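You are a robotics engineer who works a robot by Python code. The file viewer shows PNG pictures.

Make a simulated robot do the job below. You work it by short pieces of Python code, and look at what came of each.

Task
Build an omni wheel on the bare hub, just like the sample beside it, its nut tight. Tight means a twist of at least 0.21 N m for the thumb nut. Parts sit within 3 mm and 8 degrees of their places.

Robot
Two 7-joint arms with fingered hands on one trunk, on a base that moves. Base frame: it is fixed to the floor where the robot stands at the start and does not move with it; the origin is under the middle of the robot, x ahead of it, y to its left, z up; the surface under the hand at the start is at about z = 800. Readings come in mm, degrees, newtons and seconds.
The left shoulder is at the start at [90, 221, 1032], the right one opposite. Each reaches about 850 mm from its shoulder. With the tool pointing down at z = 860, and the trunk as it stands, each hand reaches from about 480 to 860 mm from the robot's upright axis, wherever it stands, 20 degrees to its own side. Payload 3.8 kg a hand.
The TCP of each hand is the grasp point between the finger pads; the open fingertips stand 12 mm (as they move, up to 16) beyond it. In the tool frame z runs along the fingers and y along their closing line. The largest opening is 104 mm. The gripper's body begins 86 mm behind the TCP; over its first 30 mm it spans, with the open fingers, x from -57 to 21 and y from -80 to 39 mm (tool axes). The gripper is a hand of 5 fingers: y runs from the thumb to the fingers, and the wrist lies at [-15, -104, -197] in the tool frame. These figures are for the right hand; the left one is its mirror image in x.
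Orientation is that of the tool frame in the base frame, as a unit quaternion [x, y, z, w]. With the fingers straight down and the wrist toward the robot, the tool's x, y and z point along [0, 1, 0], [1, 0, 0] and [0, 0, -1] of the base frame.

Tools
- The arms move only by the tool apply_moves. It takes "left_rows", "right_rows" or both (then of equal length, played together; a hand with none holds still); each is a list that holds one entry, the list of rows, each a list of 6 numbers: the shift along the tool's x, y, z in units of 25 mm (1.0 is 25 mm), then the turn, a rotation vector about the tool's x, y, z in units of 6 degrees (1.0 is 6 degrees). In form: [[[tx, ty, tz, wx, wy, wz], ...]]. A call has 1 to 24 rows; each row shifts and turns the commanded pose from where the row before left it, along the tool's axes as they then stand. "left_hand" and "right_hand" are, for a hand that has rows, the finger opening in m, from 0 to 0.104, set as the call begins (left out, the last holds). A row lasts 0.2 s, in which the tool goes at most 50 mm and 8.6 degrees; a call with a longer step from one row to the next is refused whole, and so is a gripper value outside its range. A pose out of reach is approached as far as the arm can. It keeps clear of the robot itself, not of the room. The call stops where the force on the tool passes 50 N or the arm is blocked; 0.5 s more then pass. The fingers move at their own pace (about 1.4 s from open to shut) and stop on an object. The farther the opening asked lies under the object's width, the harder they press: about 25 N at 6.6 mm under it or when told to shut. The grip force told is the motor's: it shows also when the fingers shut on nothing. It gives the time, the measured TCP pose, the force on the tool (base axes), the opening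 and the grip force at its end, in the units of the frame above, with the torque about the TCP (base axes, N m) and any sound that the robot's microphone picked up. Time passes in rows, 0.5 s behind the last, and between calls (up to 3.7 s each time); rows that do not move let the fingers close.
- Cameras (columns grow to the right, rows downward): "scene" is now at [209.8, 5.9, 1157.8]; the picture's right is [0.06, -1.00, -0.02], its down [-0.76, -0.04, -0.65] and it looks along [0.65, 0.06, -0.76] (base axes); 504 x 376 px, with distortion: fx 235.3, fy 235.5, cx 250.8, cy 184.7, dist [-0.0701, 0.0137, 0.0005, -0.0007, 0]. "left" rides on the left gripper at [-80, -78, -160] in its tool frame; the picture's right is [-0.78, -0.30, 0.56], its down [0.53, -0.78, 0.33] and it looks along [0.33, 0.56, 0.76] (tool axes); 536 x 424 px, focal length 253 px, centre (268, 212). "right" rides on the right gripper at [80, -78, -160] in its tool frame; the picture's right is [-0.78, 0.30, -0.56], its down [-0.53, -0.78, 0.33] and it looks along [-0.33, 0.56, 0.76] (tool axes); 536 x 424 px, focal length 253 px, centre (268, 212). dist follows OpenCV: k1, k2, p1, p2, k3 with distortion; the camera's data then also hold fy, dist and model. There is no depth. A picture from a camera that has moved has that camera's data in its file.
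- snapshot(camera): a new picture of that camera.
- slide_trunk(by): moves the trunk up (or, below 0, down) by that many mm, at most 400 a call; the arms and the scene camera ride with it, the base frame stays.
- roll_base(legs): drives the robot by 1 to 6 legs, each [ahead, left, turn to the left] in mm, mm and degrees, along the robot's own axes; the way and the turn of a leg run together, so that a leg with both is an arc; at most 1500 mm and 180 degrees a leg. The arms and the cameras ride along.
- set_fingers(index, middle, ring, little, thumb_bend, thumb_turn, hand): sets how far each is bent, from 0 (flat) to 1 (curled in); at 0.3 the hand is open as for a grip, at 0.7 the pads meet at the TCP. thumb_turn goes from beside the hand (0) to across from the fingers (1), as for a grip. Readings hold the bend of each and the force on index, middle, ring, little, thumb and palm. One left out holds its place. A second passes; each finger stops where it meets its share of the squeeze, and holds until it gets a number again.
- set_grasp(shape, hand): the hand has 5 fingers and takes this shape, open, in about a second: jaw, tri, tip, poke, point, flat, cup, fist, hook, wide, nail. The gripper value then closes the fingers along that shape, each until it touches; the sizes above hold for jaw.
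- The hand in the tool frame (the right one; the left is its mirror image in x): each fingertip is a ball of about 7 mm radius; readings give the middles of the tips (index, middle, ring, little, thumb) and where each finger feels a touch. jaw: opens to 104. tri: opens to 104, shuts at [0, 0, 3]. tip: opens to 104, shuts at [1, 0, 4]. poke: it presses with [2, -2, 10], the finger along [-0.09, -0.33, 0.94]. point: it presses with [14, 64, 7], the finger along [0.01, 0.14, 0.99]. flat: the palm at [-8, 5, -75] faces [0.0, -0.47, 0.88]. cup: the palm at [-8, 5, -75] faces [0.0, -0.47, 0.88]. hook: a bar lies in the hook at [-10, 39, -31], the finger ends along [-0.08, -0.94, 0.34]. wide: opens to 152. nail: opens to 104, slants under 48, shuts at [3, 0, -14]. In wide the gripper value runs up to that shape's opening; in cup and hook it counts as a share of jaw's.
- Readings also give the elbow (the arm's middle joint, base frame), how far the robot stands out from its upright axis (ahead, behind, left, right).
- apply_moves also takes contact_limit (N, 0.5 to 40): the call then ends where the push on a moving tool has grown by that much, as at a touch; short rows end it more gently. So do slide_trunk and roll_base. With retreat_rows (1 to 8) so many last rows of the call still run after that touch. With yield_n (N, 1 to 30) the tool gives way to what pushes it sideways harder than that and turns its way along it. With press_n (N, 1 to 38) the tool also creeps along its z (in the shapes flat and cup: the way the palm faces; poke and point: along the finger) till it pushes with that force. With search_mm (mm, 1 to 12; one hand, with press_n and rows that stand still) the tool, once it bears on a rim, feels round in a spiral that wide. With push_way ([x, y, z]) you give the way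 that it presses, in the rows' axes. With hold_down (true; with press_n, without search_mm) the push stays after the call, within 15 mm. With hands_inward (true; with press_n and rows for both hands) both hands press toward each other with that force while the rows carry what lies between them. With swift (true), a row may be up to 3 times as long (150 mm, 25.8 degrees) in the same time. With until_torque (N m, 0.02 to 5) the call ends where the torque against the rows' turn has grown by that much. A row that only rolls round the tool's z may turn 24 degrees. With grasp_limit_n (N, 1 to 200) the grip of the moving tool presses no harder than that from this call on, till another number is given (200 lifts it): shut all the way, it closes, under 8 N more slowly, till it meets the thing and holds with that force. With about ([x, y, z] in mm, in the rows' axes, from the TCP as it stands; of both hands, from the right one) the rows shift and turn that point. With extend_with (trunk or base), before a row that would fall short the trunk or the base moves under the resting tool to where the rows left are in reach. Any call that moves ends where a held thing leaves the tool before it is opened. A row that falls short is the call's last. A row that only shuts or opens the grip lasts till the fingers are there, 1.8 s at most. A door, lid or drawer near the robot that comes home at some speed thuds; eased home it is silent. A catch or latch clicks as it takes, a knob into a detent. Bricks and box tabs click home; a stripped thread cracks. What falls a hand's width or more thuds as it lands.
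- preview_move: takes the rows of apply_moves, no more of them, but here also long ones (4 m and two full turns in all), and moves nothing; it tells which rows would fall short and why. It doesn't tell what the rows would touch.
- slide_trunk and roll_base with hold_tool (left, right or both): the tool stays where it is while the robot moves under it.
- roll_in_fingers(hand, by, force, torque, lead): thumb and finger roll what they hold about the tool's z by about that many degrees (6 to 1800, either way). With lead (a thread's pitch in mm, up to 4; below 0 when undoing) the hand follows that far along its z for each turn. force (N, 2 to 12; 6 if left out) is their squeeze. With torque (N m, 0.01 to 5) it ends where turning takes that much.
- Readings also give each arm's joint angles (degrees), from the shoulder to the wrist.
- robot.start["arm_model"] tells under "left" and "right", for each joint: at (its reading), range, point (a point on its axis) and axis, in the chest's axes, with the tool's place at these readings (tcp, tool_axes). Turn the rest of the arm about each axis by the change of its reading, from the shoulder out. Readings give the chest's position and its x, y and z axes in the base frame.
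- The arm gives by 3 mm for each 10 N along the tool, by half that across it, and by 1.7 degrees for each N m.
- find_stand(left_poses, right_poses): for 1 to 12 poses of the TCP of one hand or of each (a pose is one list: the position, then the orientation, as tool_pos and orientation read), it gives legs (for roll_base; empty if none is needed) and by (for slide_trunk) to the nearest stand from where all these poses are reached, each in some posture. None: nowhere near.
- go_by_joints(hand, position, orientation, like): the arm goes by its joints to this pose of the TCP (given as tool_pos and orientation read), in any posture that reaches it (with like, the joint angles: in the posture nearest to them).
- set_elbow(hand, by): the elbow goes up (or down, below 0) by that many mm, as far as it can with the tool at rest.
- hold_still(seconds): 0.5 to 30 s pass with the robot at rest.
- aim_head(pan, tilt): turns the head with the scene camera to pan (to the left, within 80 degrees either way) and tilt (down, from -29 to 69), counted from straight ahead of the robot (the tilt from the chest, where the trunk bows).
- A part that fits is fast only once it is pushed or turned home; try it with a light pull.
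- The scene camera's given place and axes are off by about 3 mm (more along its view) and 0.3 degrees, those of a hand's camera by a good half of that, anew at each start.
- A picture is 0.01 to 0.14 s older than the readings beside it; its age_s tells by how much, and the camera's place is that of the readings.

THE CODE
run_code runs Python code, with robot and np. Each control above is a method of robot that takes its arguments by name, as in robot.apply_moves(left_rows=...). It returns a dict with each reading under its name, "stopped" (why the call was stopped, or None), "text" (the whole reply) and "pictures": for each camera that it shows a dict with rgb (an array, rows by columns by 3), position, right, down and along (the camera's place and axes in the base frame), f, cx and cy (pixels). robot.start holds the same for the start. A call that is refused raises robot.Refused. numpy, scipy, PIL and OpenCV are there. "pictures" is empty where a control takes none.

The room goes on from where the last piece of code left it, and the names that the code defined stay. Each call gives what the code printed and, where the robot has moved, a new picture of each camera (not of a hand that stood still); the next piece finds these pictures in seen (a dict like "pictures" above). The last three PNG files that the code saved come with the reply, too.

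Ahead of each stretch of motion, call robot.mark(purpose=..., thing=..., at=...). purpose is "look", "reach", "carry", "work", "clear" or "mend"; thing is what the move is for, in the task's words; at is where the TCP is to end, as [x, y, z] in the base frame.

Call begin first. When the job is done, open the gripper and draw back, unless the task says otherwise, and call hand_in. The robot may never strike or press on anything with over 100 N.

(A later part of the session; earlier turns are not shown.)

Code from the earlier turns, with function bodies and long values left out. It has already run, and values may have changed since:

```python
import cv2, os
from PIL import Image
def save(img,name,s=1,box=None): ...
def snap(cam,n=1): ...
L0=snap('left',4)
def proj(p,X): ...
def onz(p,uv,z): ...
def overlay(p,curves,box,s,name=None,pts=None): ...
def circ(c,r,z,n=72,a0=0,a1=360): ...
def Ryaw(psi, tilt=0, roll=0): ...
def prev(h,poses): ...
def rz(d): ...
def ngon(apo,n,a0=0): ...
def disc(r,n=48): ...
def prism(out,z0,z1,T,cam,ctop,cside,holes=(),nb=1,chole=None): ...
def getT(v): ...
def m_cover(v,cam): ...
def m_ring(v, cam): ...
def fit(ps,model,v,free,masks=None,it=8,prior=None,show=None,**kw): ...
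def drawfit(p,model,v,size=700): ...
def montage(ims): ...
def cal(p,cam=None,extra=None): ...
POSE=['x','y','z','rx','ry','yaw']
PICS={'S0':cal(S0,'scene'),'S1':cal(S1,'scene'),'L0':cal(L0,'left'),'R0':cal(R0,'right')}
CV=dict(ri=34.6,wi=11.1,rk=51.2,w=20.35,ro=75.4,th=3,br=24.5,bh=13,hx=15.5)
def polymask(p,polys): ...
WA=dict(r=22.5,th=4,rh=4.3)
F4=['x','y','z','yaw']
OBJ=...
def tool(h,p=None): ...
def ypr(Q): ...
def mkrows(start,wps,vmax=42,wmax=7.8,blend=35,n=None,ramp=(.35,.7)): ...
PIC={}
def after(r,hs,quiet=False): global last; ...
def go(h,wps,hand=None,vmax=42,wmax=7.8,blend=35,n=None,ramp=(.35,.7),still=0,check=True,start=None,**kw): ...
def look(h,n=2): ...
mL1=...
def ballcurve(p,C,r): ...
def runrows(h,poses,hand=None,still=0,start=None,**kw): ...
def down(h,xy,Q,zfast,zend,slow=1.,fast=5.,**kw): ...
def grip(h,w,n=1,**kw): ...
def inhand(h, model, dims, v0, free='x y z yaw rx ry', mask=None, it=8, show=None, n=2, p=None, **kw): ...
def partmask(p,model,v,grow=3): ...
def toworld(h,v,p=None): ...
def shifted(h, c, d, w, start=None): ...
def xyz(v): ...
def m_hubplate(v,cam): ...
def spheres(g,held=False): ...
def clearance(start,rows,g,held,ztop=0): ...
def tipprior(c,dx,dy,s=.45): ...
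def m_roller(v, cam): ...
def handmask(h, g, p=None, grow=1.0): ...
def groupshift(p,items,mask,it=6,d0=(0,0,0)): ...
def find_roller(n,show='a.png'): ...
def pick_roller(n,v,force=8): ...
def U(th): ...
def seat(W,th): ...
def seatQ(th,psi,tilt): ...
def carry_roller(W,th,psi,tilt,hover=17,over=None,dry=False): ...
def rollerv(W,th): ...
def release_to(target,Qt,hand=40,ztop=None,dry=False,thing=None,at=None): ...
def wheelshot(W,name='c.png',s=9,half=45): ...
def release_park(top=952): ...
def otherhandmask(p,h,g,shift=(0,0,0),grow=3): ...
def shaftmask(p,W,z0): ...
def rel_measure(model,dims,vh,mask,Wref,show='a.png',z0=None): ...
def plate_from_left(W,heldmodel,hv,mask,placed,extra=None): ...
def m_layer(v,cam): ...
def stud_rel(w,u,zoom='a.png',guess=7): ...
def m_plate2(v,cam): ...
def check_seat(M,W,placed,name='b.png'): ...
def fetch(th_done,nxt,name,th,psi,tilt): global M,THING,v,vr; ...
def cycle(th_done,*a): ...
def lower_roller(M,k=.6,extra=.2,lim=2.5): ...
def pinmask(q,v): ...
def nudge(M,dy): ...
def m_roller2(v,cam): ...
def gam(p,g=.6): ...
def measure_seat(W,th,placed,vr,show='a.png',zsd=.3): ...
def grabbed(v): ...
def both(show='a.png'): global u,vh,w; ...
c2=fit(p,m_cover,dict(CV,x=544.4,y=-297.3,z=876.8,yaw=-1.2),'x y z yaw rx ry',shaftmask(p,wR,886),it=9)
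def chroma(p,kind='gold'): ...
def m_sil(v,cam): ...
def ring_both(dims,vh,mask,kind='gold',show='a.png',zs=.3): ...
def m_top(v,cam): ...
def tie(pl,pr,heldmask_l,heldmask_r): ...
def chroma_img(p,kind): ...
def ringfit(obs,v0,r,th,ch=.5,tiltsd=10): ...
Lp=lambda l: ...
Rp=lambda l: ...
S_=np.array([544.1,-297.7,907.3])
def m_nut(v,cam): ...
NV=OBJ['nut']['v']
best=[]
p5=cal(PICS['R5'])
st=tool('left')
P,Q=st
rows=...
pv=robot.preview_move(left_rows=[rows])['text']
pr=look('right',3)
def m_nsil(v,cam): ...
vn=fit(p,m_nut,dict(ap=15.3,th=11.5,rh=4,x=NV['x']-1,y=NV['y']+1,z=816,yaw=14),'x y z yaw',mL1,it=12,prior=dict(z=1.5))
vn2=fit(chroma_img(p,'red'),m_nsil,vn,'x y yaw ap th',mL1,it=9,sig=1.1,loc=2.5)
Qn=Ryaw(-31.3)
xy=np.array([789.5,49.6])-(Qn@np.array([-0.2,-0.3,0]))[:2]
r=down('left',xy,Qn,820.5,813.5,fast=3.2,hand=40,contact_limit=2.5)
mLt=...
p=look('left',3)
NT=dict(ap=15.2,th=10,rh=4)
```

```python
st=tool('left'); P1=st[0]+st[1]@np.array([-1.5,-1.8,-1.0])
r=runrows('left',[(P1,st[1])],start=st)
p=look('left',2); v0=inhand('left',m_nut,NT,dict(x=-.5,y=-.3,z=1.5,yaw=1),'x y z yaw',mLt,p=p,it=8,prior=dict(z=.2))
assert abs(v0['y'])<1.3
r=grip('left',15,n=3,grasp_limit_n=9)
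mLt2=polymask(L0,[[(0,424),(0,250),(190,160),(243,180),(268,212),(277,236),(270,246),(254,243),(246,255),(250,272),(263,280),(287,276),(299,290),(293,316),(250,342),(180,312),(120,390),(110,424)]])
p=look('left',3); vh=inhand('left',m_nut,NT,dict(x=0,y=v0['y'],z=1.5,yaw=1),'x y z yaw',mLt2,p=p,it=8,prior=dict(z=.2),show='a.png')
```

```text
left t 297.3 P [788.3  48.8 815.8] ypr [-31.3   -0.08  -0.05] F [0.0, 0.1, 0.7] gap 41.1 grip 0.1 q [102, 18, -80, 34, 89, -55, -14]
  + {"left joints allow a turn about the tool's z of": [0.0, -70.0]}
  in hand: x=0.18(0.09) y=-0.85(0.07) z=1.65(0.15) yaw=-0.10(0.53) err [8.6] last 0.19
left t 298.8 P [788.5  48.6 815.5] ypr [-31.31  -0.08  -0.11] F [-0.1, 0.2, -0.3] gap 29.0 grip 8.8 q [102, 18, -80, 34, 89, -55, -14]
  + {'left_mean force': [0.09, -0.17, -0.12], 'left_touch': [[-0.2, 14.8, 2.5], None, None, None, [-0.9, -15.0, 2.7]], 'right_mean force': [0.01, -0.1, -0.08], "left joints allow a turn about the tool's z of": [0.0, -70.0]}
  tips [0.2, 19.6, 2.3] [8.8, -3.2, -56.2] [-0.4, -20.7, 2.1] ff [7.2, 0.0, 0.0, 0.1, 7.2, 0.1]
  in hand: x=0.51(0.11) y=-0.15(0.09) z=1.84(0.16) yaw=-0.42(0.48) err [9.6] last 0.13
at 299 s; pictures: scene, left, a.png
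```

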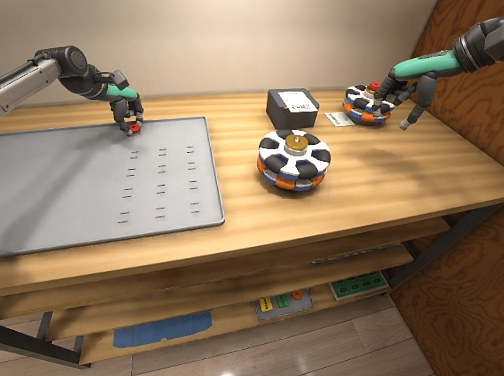

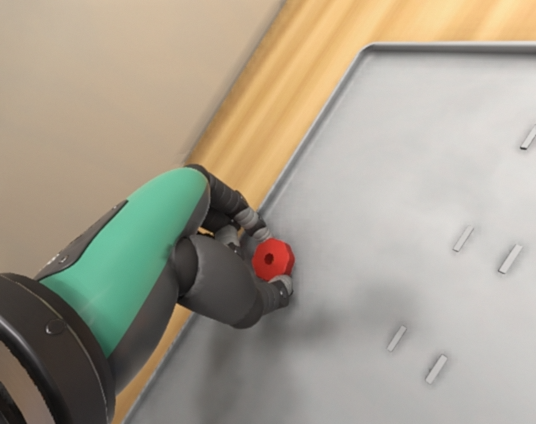

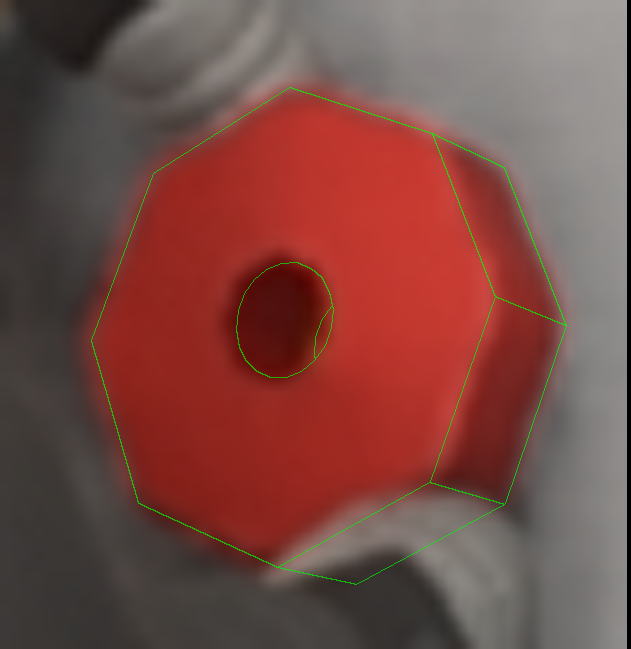

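```python
Q1=Ryaw(-8); T=np.array([544.3,-297.5,928])-Q1@np.array([vh['y'],vh['x'],0])
robot.mark(purpose="carry",thing="thumb nut",at=[round(T[0],1),round(T[1],1),919])
P,Q=tool('left')
r=go('left',[((P[0],P[1],880),Q),((T[0]+8,T[1]+12,958),Q1),(T,Q1)],blend=[40,22],vmax=40)
def nut_both(vh,show='a.png'):
    pl=look('left',3); pr=look('right',3)
    a=inhand('left',m_nut,NT,{k:vh.get(k,0) for k in POSE},'x y z yaw rx ry',mLt2,p=pl,it=8,prior=dict(z=.2,rx=3,ry=2))
    w=toworld('left',a,pl); wv=dict(NT,**w); ring=dict(WA,x=544.2,y=-297.5,z=897,yaw=0)
    ql,qr,sh=tie(pl,pr,mLt2*partmask(pl,m_nut,wv,4)*partmask(pl,m_ring,ring,3),otherhandmask(pr,'left',29)*partmask(pr,m_nut,wv,5)*partmask(pr,m_ring,ring,3))
    wv.update(x=w['x']+sh[0],y=w['y']+sh[1],z=w['z']+sh[2]); print('  left only',np.round(xyz(wv),2),'tilt',np.round([w['rx'],w['ry']],1))
    P,Q=tool('left',pl); mr=np.ones(pr['rgb'].shape[:2],np.uint8); S=spheres(25); S[:,0]*=-1
    for i,j in ((0,1),(1,2),(7,8)):
        uv=np.vstack([proj(qr,ballcurve(qr,P+sh+Q@S[k,:3],S[k,3]+1)) for k in (i,j)]); cv2.fillPoly(mr,[cv2.convexHull(np.round(uv).astype(np.int32))],0)
    wj=fit([ql,qr],m_nut,wv,'x y z yaw rx ry',[mLt2,mr],it=10); print('  joint',wj['_txt'])
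    Image.fromarray(montage([drawfit(ql,m_nut,wj,560),drawfit(qr,m_nut,wj,560),overlay(qr,[circ(S_,3.5,907.3)],(115,45,190,115),8)])).save(show)
    R,t=getT(wj); print('  bottom centre',np.round(t-R[:,2]*14,2),'stud',S_); return a,wj
S_=np.array([544.3,-297.55,907.3])
vh,wj=nut_both(vh)
```

```text
left t 302.3 P [ 545.7 -296.5  927.5] ypr [-7.8  -0.12  0.29] F [0.5, 0.6, 0.0] gap 28.9 grip 8.6 q [120, -12, -89, 64, 67, -83, 74]
  + {'left_touch': [[0.8, 14.4, 3.0], None, None, None, [0.3, -15.2, 1.3]], "left joints allow a turn about the tool's z of": [100.0, -20.0]}
  in hand: x=1.00(0.14) y=0.13(0.15) z=1.92(0.18) yaw=-3.68(0.67) rx=-1.09(0.90) ry=2.35(0.64) err [9.6] last 0.70
  cover L x=545.32(0.03) y=-295.47(0.03) z=877.08(0.08) yaw=-1.09(0.02) err [12.2] last 0.04 
  cover R x=544.14(0.06) y=-297.50(0.09) z=877.69(0.12) yaw=-1.25(0.03) err [14.8] last 0.01
  left only [ 545.79 -298.15  929.52] tilt [-0.5  2.6]
  joint x=544.66(0.19) y=-299.03(0.20) z=931.40(0.28) yaw=-10.84(0.58) rx=-0.76(0.73) ry=2.41(0.59) err [10.0, 14.7] last 0.36
  bottom centre [ 544.07 -299.21  917.42] stud [ 544.3  -297.55  907.3 ]
at 302 s; pictures: scene, left, a.png
```

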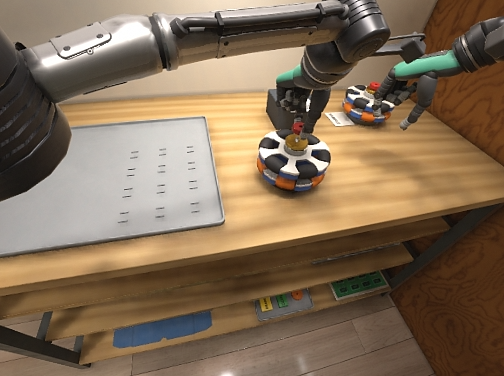

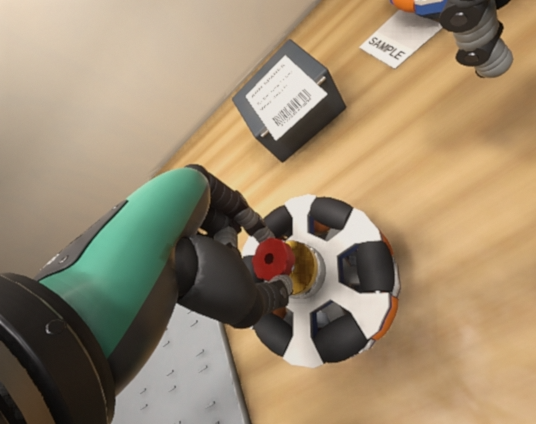

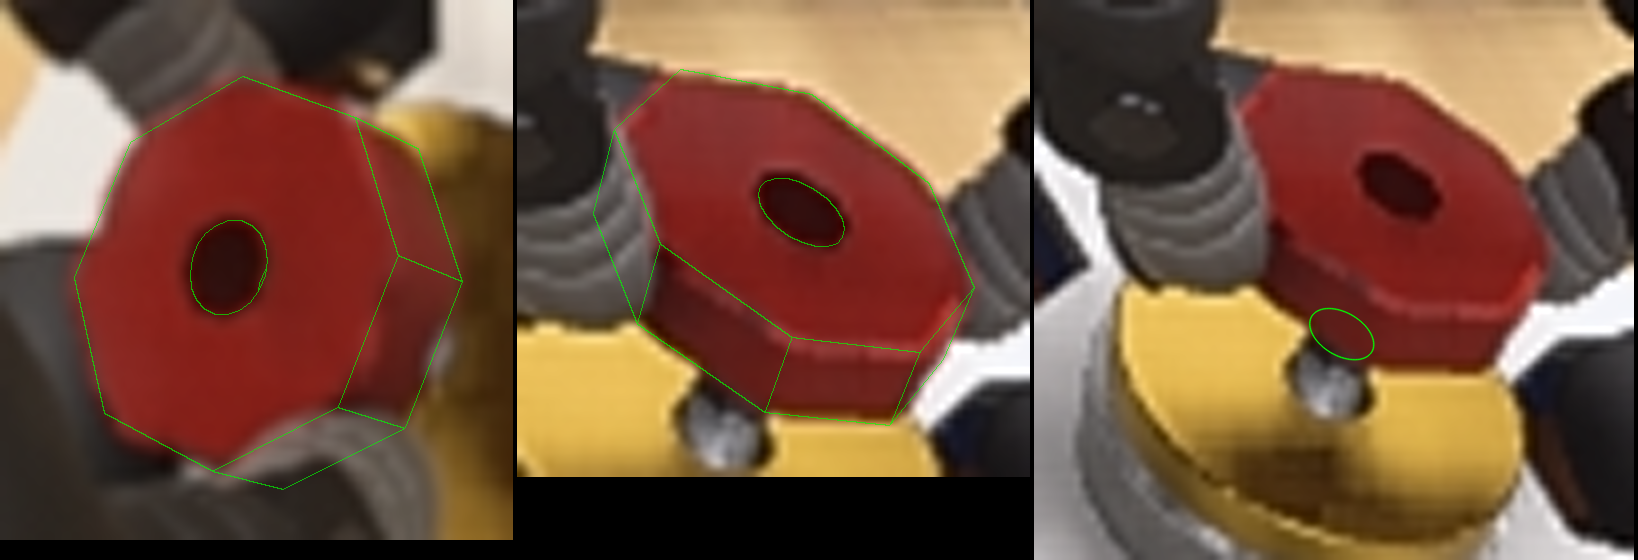

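```python
def three(vh,wj,show='a.png'):
    pl=PIC['left']; pr=PIC['right']; ps=cal(snap('scene',8),'scene'); w=toworld('left',vh,pl); wv=dict(NT,**w); ring=dict(WA,x=544.2,y=-297.5,z=897,yaw=0)
    ql,qr,sh=tie(pl,pr,mLt2*partmask(pl,m_nut,wv,4)*partmask(pl,m_ring,ring,3),otherhandmask(pr,'left',29)*partmask(pr,m_nut,wv,5)*partmask(pr,m_ring,ring,3))
    ms=otherhandmask(ps,'left',29,grow=2)*partmask(ps,m_nut,wv,2)*partmask(ps,m_ring,ring,2)
    cs=fit(ps,m_cover,dict(CV,**{k:c2[k] for k in F4}),'x y z',ms,it=12,prior=dict(z=1)); print('  cover S',cs['_txt'])
    qs=dict(ps); qs['position']=ps['position']+xyz(c2)-xyz(cs)
    a=ps['rgb'].astype(float); red=(a[...,0]-np.maximum(a[...,1],a[...,2]))/(a.sum(2)+20)
    c=proj(qs,xyz(wj)); x0,y0=int(c[0])-18,int(c[1])-14
    ims=[]
    for cand in (wj,dict(wv,x=w['x']+sh[0],y=w['y']+sh[1],z=w['z']+sh[2])):
        R,t=getT(cand); o=ngon(15.2,8)[list(range(8))+[0]]
        ims.append(overlay(qs,[np.c_[o,np.zeros(9)]@R.T+t,np.c_[o,np.full(9,-10.)]@R.T+t,circ(S_,3.5,907.3),circ(S_,22.5,897)],(x0,y0,x0+36,y0+42),18))
    Image.fromarray(montage(ims)).save(show); return ql,qr,qs
ql,qr,qs=three(vh,wj)
```

```text
cover L x=545.32(0.03) y=-295.47(0.03) z=877.08(0.08) yaw=-1.09(0.02) err [12.2] last 0.04 
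  cover R x=544.14(0.06) y=-297.50(0.09) z=877.69(0.12) yaw=-1.25(0.03) err [14.8] last 0.01
  cover S x=542.57(0.36) y=-297.72(0.28) z=878.21(0.35) err [17.6] last 0.04
at 302 s; pictures: a.png
```

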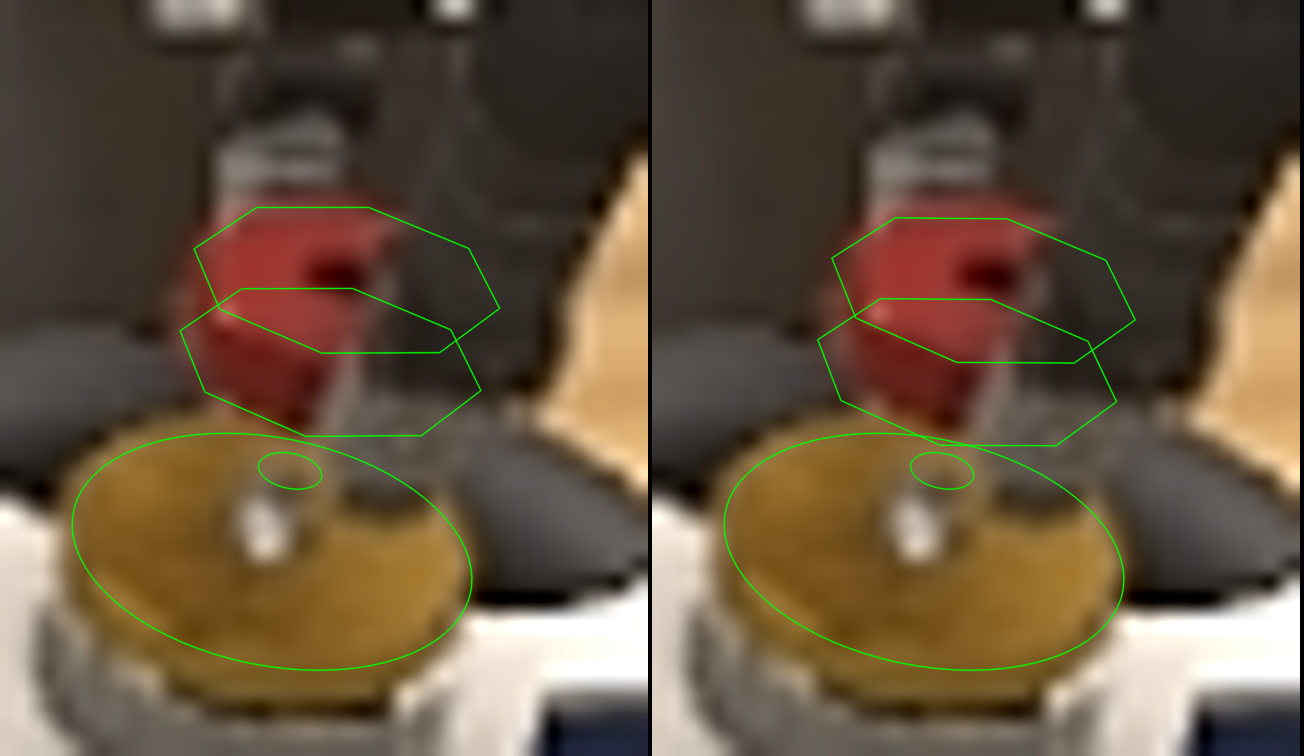

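```python
st=tool('left'); c=st[0]+st[1]@np.array([0,.8,12]); P1,Q1=shifted('left',c,(-.2,1.2,0),(.5,-1.6,0),st)
r=runrows('left',[(P1-[0,0,z],Q1) for z in (1,4,6.5)],start=st,contact_limit=3)
vh,wj=nut_both(vh,'b.png'); ql,qr,qs=three(vh,wj)
```

```text
left t 303.3 P [ 544.2 -295.8  920.7] ypr [-7.85  1.15  1.09] F [0.4, -0.6, -0.6] gap 28.9 grip 9.0 q [119, -12, -90, 66, 66, -83, 75]
  + {'left_touch': [[-0.3, 15.2, 2.8], None, None, None, [-0.2, -15.0, 2.2]], "left joints allow a turn about the tool's z of": [100.0, -20.0]}
  in hand: x=1.04(0.12) y=0.02(0.13) z=1.99(0.18) yaw=-3.84(0.63) rx=0.13(0.67) ry=2.61(0.51) err [8.8] last 0.14
  cover L x=544.90(0.03) y=-295.76(0.03) z=876.59(0.07) yaw=-1.25(0.02) err [11.6] last 0.09 
  cover R x=544.61(0.06) y=-297.01(0.07) z=876.88(0.10) yaw=-1.25(0.03) err [14.7] last 0.01
  left only [ 544.65 -297.31  923.3 ] tilt [1.4 1.3]
  joint x=542.62(0.27) y=-299.16(0.25) z=926.65(0.43) yaw=-10.30(0.70) rx=6.46(0.70) ry=3.61(0.56) err [9.6, 14.0] last 1.02
  bottom centre [ 541.74 -297.58  912.76] stud [ 544.3  -297.55  907.3 ]
  cover L x=544.90(0.03) y=-295.76(0.03) z=876.59(0.07) yaw=-1.25(0.02) err [11.6] last 0.09 
  cover R x=544.61(0.06) y=-297.01(0.07) z=876.88(0.10) yaw=-1.25(0.03) err [14.7] last 0.01
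  cover S x=542.23(0.34) y=-297.51(0.27) z=878.63(0.30) err [17.7] last 0.07
at 303 s; pictures: scene, left, b.png, a.png
```

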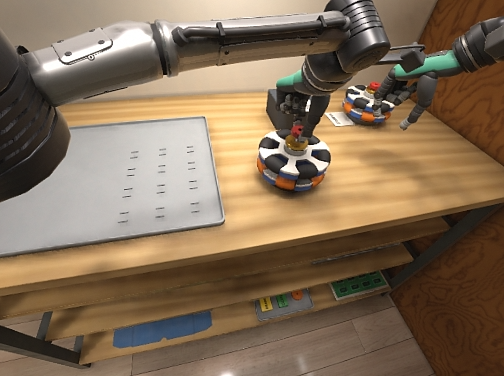

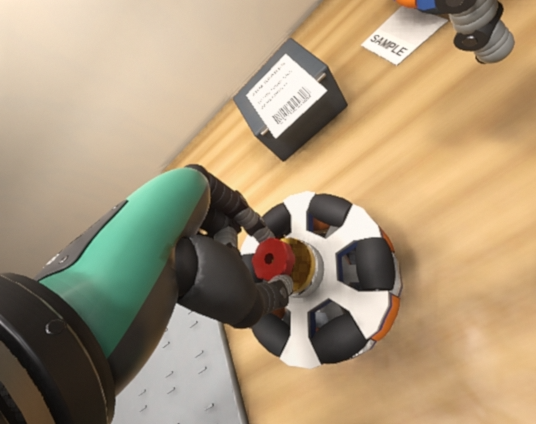

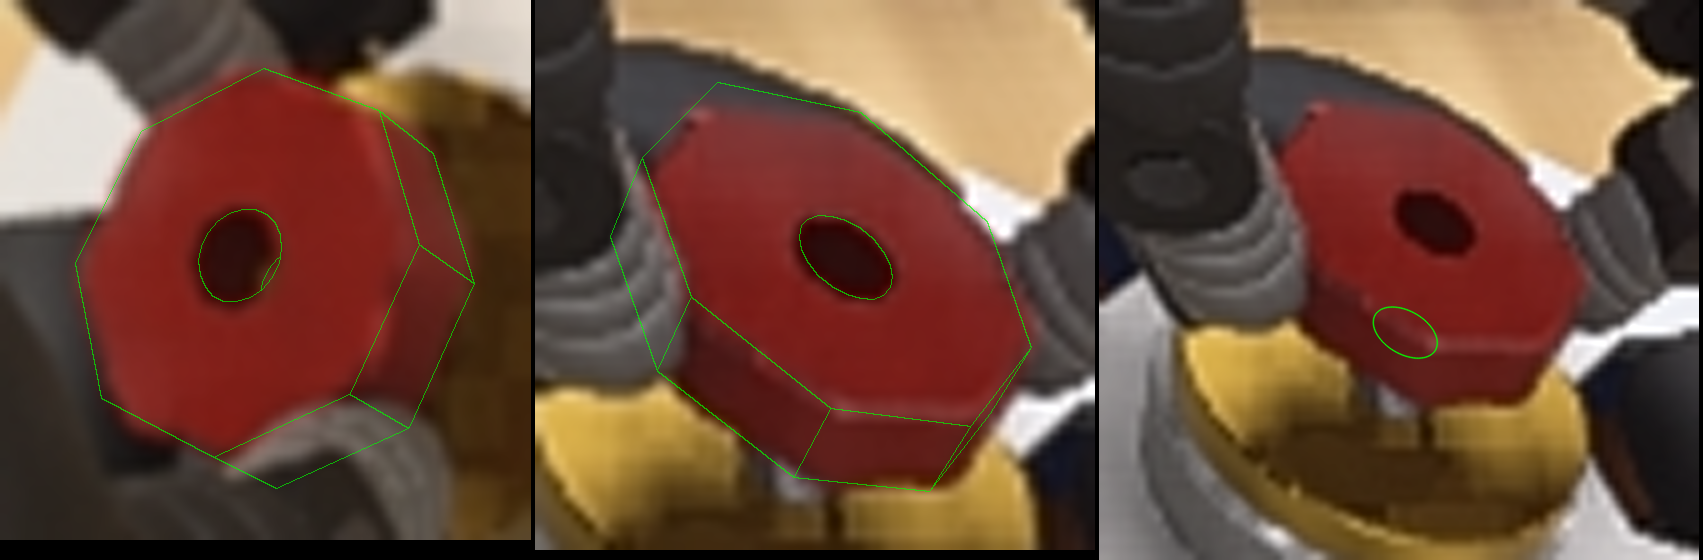

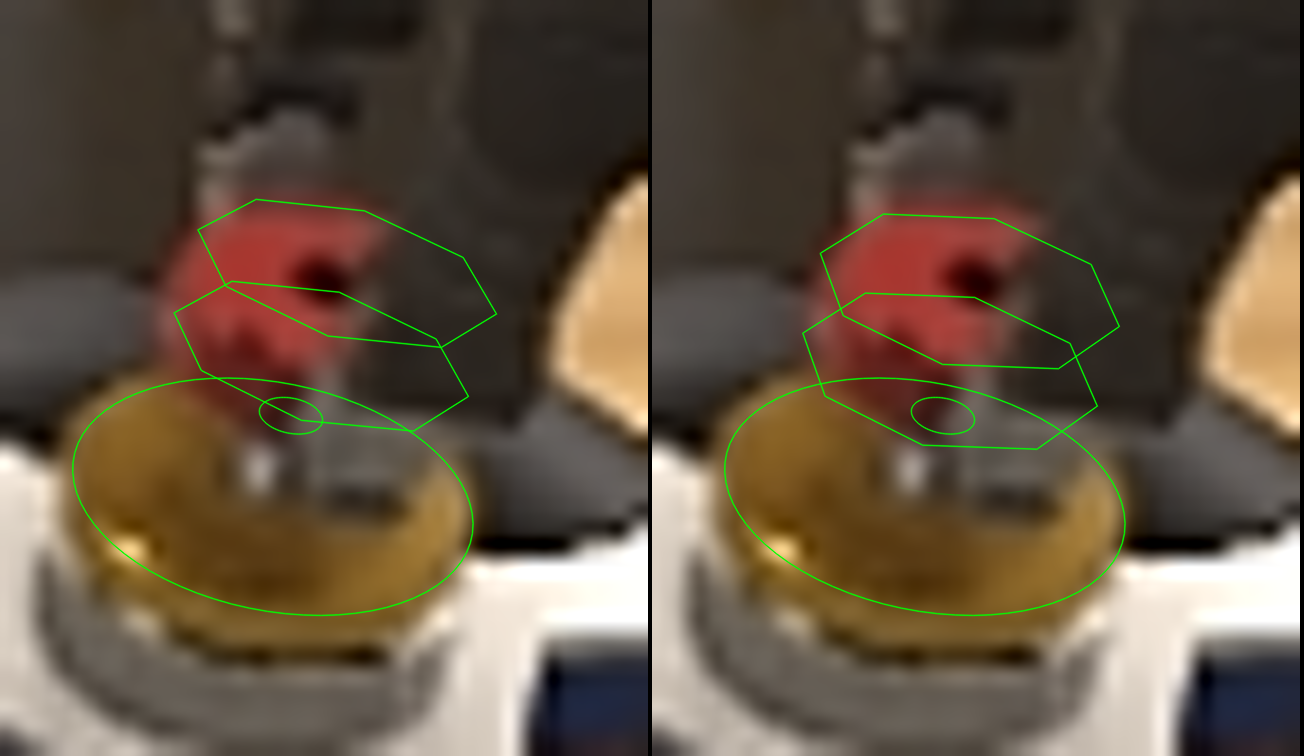

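```python
st=tool('left'); P1=st[0]+[0.1,-.2,0]
r=runrows('left',[(P1-[0,0,z],st[1]) for z in np.arange(.8,11,.8)],start=st,contact_limit=3); print(r['left_moment'])
def nut_left(vh,show='b.png'):
    pl=look('left',3); pr=look('right',3)
    a=inhand('left',m_nut,NT,{k:vh.get(k,0) for k in POSE},'x y z yaw rx ry',mLt2,p=pl,it=8,prior=dict(z=.2,rx=2,ry=2))
    w=toworld('left',a,pl); wv=dict(NT,**w); ring=dict(WA,x=544.2,y=-297.5,z=897,yaw=0)
    ql,qr,sh=tie(pl,pr,mLt2*partmask(pl,m_nut,wv,4)*partmask(pl,m_ring,ring,3),otherhandmask(pr,'left',29)*partmask(pr,m_nut,wv,5)*partmask(pr,m_ring,ring,3))
    wv.update(x=w['x']+sh[0],y=w['y']+sh[1],z=w['z']+sh[2]); print('  nut',np.round(xyz(wv),2),'tilt',np.round([w['rx'],w['ry']],1),'TCP',np.round(tool('left',pl)[0]+sh,2))
    R,t=getT(wv); o=np.c_[disc(4)[list(range(48))+[0]],np.zeros(49)]@R.T+t
    Image.fromarray(montage([overlay(ql,[o,circ(S_,3.5,907.3)],(235,222,315,297),8),overlay(qr,[o,circ(S_,3.5,907.3)],(112,50,192,125),8)])).save(show); return a,wv
vh,wv=nut_left(vh)
```

```text
left t 305.8 P [ 543.1 -296.   916.4] ypr [-7.8   1.31  1.02] F [0.0, 0.1, 1.1] gap 28.9 grip 9.9 q [119, -12, -91, 66, 65, -83, 76]
STOPPED stopped in row 10 (left hand): the force on the tool changed by as much as was asked; the commanded pose now lies on the row's line, as far along as the tool got
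  + {'left_touch': [[-1.0, 15.0, 3.1], None, None, None, [0.0, -14.7, 2.4]], "left joints allow a turn about the tool's z of": [100.0, -20.0], 'stopped in row 10 (left hand)': "the force on the tool changed by as much as was asked; the commanded pose now lies on the row's line, as far along as the tool got"}
[0.0, -0.03, -0.02]
  in hand: x=1.09(0.13) y=0.01(0.14) z=1.98(0.18) yaw=-3.60(0.69) rx=1.67(0.79) ry=3.85(0.57) err [8.8] last 0.52
  cover L x=544.08(0.03) y=-295.80(0.03) z=876.65(0.07) yaw=-1.12(0.02) err [11.3] last 0.01 
  cover R x=544.23(0.07) y=-297.33(0.08) z=877.51(0.12) yaw=-1.26(0.04) err [14.9] last 0.10
  nut [ 544.45 -297.54  918.86] tilt [3.  2.2] TCP [ 543.41 -297.38  916.85]
at 306 s; pictures: scene, left, b.png
```

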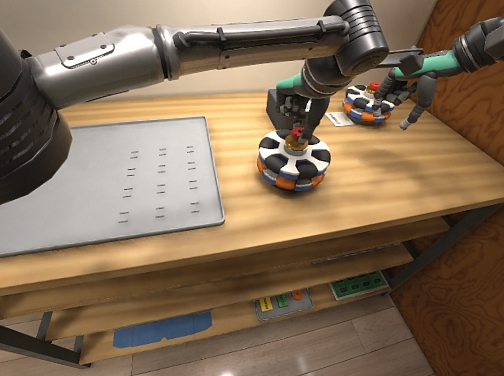

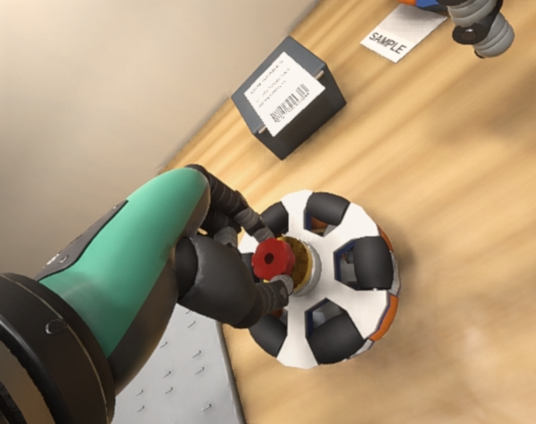

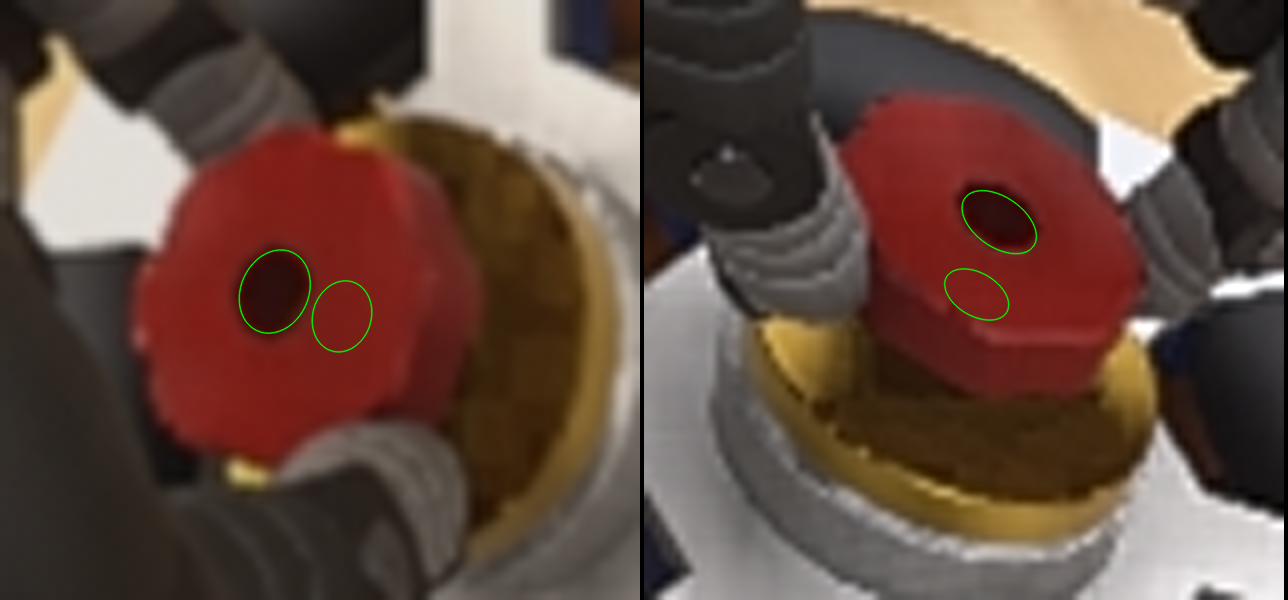

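```python
import inspect
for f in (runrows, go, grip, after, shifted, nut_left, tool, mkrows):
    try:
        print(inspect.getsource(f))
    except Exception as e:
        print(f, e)
pr=look('right',2); pl=look('left',2)
save(pr['rgb'],'a.png',2); save(pl['rgb'],'c.png',2)
```

```text
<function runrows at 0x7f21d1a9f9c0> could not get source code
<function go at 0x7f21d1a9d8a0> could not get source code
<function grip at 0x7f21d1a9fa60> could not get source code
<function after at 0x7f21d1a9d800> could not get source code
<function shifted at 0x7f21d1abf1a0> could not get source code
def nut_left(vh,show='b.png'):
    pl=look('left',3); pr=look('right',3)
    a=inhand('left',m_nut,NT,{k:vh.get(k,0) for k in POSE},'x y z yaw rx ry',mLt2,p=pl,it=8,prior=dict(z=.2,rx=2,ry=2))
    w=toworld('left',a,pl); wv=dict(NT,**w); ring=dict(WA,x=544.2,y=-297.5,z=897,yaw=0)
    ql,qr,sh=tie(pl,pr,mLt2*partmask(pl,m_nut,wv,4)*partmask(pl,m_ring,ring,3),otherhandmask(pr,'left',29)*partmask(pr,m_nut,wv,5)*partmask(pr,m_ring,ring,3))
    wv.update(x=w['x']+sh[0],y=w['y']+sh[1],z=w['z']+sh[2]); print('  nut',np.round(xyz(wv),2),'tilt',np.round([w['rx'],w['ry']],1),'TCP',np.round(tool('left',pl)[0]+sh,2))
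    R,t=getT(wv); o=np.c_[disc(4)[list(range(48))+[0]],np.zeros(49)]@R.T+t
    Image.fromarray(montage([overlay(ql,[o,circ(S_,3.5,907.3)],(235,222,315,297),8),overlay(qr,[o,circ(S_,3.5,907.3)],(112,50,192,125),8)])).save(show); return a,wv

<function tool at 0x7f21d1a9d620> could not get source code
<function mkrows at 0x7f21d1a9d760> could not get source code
at 306 s; pictures: a.png, c.png
```

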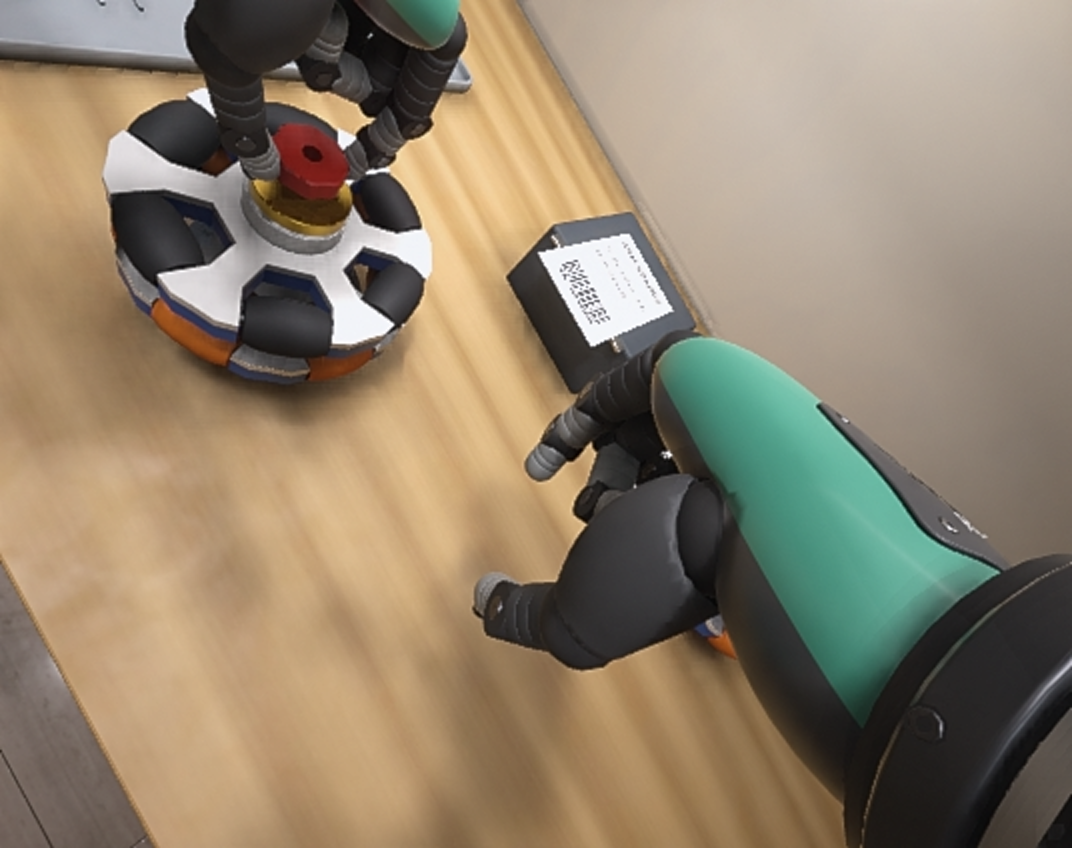

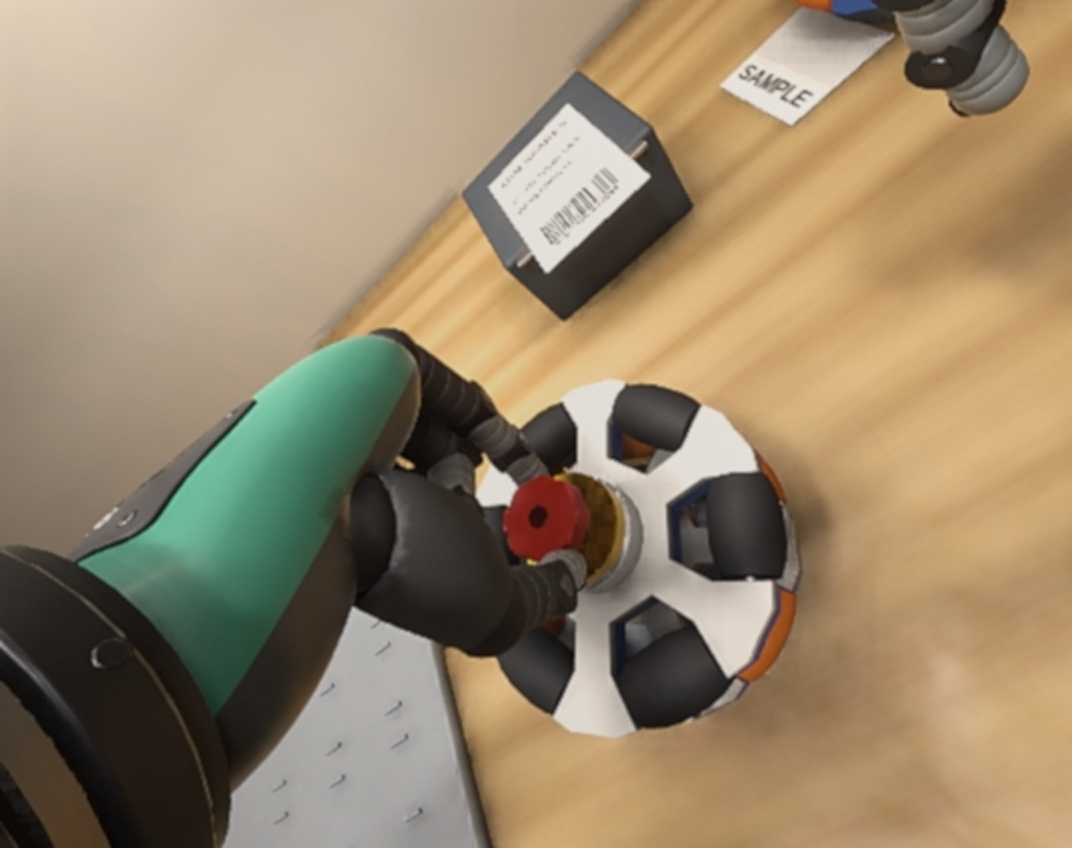

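```python
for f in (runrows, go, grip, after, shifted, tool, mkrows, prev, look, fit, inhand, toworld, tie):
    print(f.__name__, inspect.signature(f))
print(vh, NT, S_)
vh,wv=nut_left(vh)
print(vh)
P,Q=tool('left'); print(P,ypr(Q))
print(robot.preview_move(left_rows=[[[0,0,0,0,0,20/6]]*5])['text'])
```

```text
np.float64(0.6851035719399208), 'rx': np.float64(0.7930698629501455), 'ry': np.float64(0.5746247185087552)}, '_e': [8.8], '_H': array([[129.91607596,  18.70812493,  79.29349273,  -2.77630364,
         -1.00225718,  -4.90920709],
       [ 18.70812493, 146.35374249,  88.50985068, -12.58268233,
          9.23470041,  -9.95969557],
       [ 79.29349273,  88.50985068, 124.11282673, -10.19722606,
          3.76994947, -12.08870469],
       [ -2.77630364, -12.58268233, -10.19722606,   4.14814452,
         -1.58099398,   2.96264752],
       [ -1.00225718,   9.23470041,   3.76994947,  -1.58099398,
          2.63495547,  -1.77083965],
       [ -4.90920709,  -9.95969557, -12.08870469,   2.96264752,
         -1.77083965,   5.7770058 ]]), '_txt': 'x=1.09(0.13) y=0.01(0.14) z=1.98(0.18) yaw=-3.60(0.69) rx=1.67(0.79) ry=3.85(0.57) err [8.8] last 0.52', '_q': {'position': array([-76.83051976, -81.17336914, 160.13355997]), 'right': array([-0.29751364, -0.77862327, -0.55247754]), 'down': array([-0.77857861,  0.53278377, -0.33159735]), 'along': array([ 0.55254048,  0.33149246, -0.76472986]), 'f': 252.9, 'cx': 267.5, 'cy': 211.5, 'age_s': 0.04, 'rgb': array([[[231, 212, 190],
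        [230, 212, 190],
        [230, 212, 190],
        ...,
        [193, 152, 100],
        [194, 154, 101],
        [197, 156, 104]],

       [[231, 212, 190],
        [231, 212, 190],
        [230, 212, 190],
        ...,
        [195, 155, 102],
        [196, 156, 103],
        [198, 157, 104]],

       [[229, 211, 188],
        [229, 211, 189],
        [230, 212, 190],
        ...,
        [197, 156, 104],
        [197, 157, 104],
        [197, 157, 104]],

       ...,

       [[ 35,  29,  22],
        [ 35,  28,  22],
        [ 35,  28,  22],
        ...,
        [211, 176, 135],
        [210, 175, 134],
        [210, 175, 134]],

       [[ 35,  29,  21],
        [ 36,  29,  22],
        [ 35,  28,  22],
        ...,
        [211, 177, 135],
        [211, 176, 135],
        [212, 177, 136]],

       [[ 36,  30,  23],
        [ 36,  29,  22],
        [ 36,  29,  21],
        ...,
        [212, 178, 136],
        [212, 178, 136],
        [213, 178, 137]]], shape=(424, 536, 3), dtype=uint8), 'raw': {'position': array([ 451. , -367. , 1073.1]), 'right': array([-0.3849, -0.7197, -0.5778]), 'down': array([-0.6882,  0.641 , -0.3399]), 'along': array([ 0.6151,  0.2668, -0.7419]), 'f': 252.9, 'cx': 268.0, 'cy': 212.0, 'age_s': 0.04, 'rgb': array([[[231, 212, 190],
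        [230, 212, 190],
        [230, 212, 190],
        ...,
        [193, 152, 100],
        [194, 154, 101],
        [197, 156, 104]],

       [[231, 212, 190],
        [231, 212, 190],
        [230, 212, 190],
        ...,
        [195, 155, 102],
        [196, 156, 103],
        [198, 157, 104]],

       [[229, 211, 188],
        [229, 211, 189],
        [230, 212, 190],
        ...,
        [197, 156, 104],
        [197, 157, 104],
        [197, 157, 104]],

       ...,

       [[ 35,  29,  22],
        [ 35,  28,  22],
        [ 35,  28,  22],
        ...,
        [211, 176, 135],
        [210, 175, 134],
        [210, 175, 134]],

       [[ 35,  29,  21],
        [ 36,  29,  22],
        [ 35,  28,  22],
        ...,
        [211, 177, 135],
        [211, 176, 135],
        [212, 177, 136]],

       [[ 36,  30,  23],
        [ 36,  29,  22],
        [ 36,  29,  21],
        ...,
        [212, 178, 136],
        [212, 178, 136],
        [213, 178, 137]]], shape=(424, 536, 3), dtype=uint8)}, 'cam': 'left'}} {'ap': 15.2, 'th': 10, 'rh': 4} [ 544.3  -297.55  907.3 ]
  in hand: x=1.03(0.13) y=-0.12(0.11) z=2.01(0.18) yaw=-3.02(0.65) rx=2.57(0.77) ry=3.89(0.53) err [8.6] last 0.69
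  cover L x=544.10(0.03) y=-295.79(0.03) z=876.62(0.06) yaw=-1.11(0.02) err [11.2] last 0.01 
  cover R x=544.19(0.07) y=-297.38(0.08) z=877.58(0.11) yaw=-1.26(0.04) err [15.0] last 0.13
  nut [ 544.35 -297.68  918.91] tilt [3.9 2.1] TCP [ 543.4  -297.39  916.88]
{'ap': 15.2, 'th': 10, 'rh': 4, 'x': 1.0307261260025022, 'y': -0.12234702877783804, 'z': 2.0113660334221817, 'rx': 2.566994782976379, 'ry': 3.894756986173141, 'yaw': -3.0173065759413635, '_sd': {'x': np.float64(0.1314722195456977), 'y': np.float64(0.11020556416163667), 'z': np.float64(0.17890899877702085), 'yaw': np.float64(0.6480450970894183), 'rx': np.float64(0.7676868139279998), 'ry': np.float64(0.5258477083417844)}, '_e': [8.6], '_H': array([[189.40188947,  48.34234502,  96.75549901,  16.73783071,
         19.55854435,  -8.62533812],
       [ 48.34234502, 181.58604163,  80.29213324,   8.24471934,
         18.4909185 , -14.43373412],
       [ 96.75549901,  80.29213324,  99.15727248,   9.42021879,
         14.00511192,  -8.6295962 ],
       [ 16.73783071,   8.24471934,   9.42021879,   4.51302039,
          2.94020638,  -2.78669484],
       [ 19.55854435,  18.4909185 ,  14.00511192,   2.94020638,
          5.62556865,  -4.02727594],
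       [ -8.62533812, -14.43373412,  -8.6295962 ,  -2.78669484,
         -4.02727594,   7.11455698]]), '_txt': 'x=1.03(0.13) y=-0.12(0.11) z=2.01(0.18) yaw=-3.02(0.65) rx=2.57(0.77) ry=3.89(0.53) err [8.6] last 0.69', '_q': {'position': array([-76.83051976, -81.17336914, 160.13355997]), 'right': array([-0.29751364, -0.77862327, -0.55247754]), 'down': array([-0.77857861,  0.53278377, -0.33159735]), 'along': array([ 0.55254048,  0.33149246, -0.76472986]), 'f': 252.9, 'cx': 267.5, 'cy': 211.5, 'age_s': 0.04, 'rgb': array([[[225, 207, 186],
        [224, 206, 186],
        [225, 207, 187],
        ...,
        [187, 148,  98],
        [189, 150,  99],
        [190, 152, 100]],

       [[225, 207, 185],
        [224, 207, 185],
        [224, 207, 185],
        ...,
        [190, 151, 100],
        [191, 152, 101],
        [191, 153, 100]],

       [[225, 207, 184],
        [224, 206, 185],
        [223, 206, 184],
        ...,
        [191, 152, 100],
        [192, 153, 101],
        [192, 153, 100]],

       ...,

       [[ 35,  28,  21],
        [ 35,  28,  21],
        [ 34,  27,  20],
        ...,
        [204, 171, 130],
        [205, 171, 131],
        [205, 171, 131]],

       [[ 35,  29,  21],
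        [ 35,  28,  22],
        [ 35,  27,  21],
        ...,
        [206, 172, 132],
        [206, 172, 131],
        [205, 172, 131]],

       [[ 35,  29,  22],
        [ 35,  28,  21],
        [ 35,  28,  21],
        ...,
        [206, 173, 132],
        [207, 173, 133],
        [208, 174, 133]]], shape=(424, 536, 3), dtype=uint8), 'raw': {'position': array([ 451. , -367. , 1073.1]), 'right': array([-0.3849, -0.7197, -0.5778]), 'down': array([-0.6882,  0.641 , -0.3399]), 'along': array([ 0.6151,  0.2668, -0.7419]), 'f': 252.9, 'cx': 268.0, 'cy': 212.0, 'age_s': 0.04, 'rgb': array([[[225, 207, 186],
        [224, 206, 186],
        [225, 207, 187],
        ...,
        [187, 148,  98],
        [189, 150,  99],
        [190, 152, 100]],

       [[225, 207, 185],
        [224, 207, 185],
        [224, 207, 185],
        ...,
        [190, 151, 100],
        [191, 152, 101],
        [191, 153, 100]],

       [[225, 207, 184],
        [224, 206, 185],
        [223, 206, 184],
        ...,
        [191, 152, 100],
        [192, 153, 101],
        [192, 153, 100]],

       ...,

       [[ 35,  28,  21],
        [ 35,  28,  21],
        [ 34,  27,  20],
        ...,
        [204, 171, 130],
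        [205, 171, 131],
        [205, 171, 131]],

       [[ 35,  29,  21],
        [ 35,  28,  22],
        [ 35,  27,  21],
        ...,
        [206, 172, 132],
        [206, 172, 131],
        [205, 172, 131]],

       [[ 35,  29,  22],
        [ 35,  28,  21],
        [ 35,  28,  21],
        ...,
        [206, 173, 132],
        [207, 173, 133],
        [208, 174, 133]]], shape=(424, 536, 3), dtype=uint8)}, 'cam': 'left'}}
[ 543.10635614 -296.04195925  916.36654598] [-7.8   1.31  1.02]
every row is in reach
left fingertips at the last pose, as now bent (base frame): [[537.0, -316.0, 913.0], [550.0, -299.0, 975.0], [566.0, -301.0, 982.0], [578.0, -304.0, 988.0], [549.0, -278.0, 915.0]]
at 306 s; pictures: scene, b.png
```

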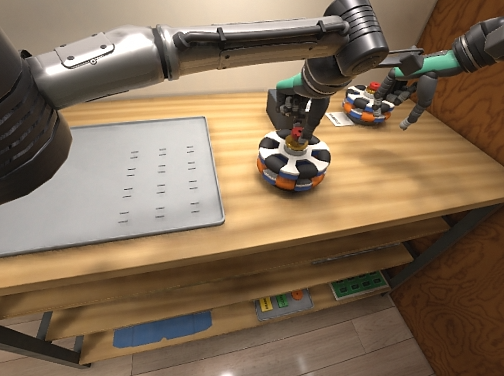

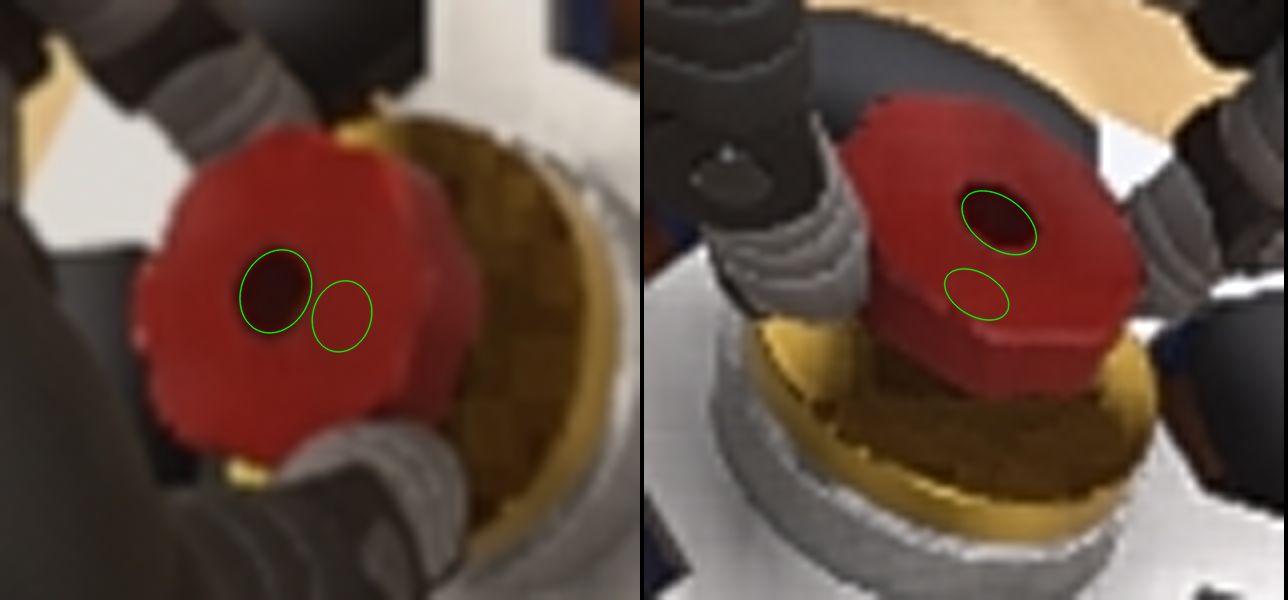

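```python
P,Q=tool('left')
d=Q.T@np.array([0.95,-0.25,0]); print(d)
robot.mark(purpose="work",thing="thumb nut: start it on the stud's thread",at=[544,-297,916])
r=robot.apply_moves(left_rows=[[[0,0,0,0,0,10/6]]*10],press_n=3,about=[float(d[0]),float(d[1]),0.0],until_torque=0.15)
print(r['text'])
vh,wv=nut_left(vh)
```

```text
[-0.11876994  0.97493028  0.02011601]
t: 308.3
left_tool_pos: [545.0, -296.8, 913.4]
left_orientation: [0.988, -0.156, 0.015, -0.007]
left_force: [0.7, 1.6, 3.7]
left_moment: [-0.04, -0.02, 0.01]
left_finger_gap: 28.4
left_grasp_force: 9.2
left_shape: tip
left_bend: [0.61, 1.0, 1.0, 1.0, 0.59, 1.0]
left_finger forces: [7.5, 0.0, 0.1, 0.0, 8.5, 0.1]
left_fingertips: [[0.2, 19.6, 2.3], [9.6, -2.7, -58.9], [25.0, -5.4, -65.0], [37.5, -4.9, -70.4], [-1.4, -20.5, 2.3]]
left_touch: [[-0.3, 14.8, 3.0], -, -, -, [-1.1, -14.5, 2.7]]
left_joint angles: [107.5, -17.0, -67.0, 31.9, 100.2, -81.4, -56.4]
left_elbow: [358.7, 27.4, 1052.9]
right_tool_pos: [519.1, -480.8, 950.2]
right_orientation: [0.497, 0.867, 0.001, -0.002]
right_force: [-0.6, 0.1, 0.1]
right_moment: [-0.02, 0.03, -0.02]
right_finger_gap: 38.4
right_grasp_force: 0.1
right_shape: tip
right_bend: [0.54, 0.93, 0.95, 0.96, 0.56, 1.0]
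right_finger forces: [0.1, 0.0, 0.0, 0.1, 0.0, 0.1]
right_fingertips: [[0.4, 26.5, 3.8], [-8.6, -3.9, -47.0], [-25.2, -6.9, -55.1], [-36.4, -8.5, -62.0], [0.1, -29.6, 3.0]]
right_joint angles: [102.2, 79.9, -66.7, 93.5, 103.4, -74.4, -20.2]
right_elbow: [126.4, -568.1, 1040.5]
left joints allow a turn about the tool's z of: [0.0, -120.0]
trunk travel left (down, up): [-126.0, 331.0]
robot x, y, heading: [-9.3, -56.8, -3.9]
stands out: [657.0, 328.0, 341.0, 563.0]
chest position: [44.0, -59.5, 1043.8]
chest axes: [[0.9574, -0.0661, -0.281], [0.0689, 0.9976, 0.0], [0.2803, -0.0193, 0.9597]]
head pan, tilt: [-11.9, 29.9]
  in hand: x=0.64(0.12) y=0.25(0.16) z=1.98(0.17) yaw=2.41(0.69) rx=2.82(0.93) ry=1.32(0.90) err [10.1] last 0.48
  cover L x=544.92(0.02) y=-296.27(0.03) z=876.96(0.06) yaw=-1.14(0.02) err [12.0] last 0.02 
  cover R x=544.51(0.06) y=-296.99(0.08) z=876.95(0.11) yaw=-1.25(0.03) err [15.3] last 0.08
  nut [ 545.65 -297.95  915.3 ] tilt [ 1.  -4.8] TCP [ 545.66 -297.25  913.33]
at 308 s; pictures: scene, left, b.png
```

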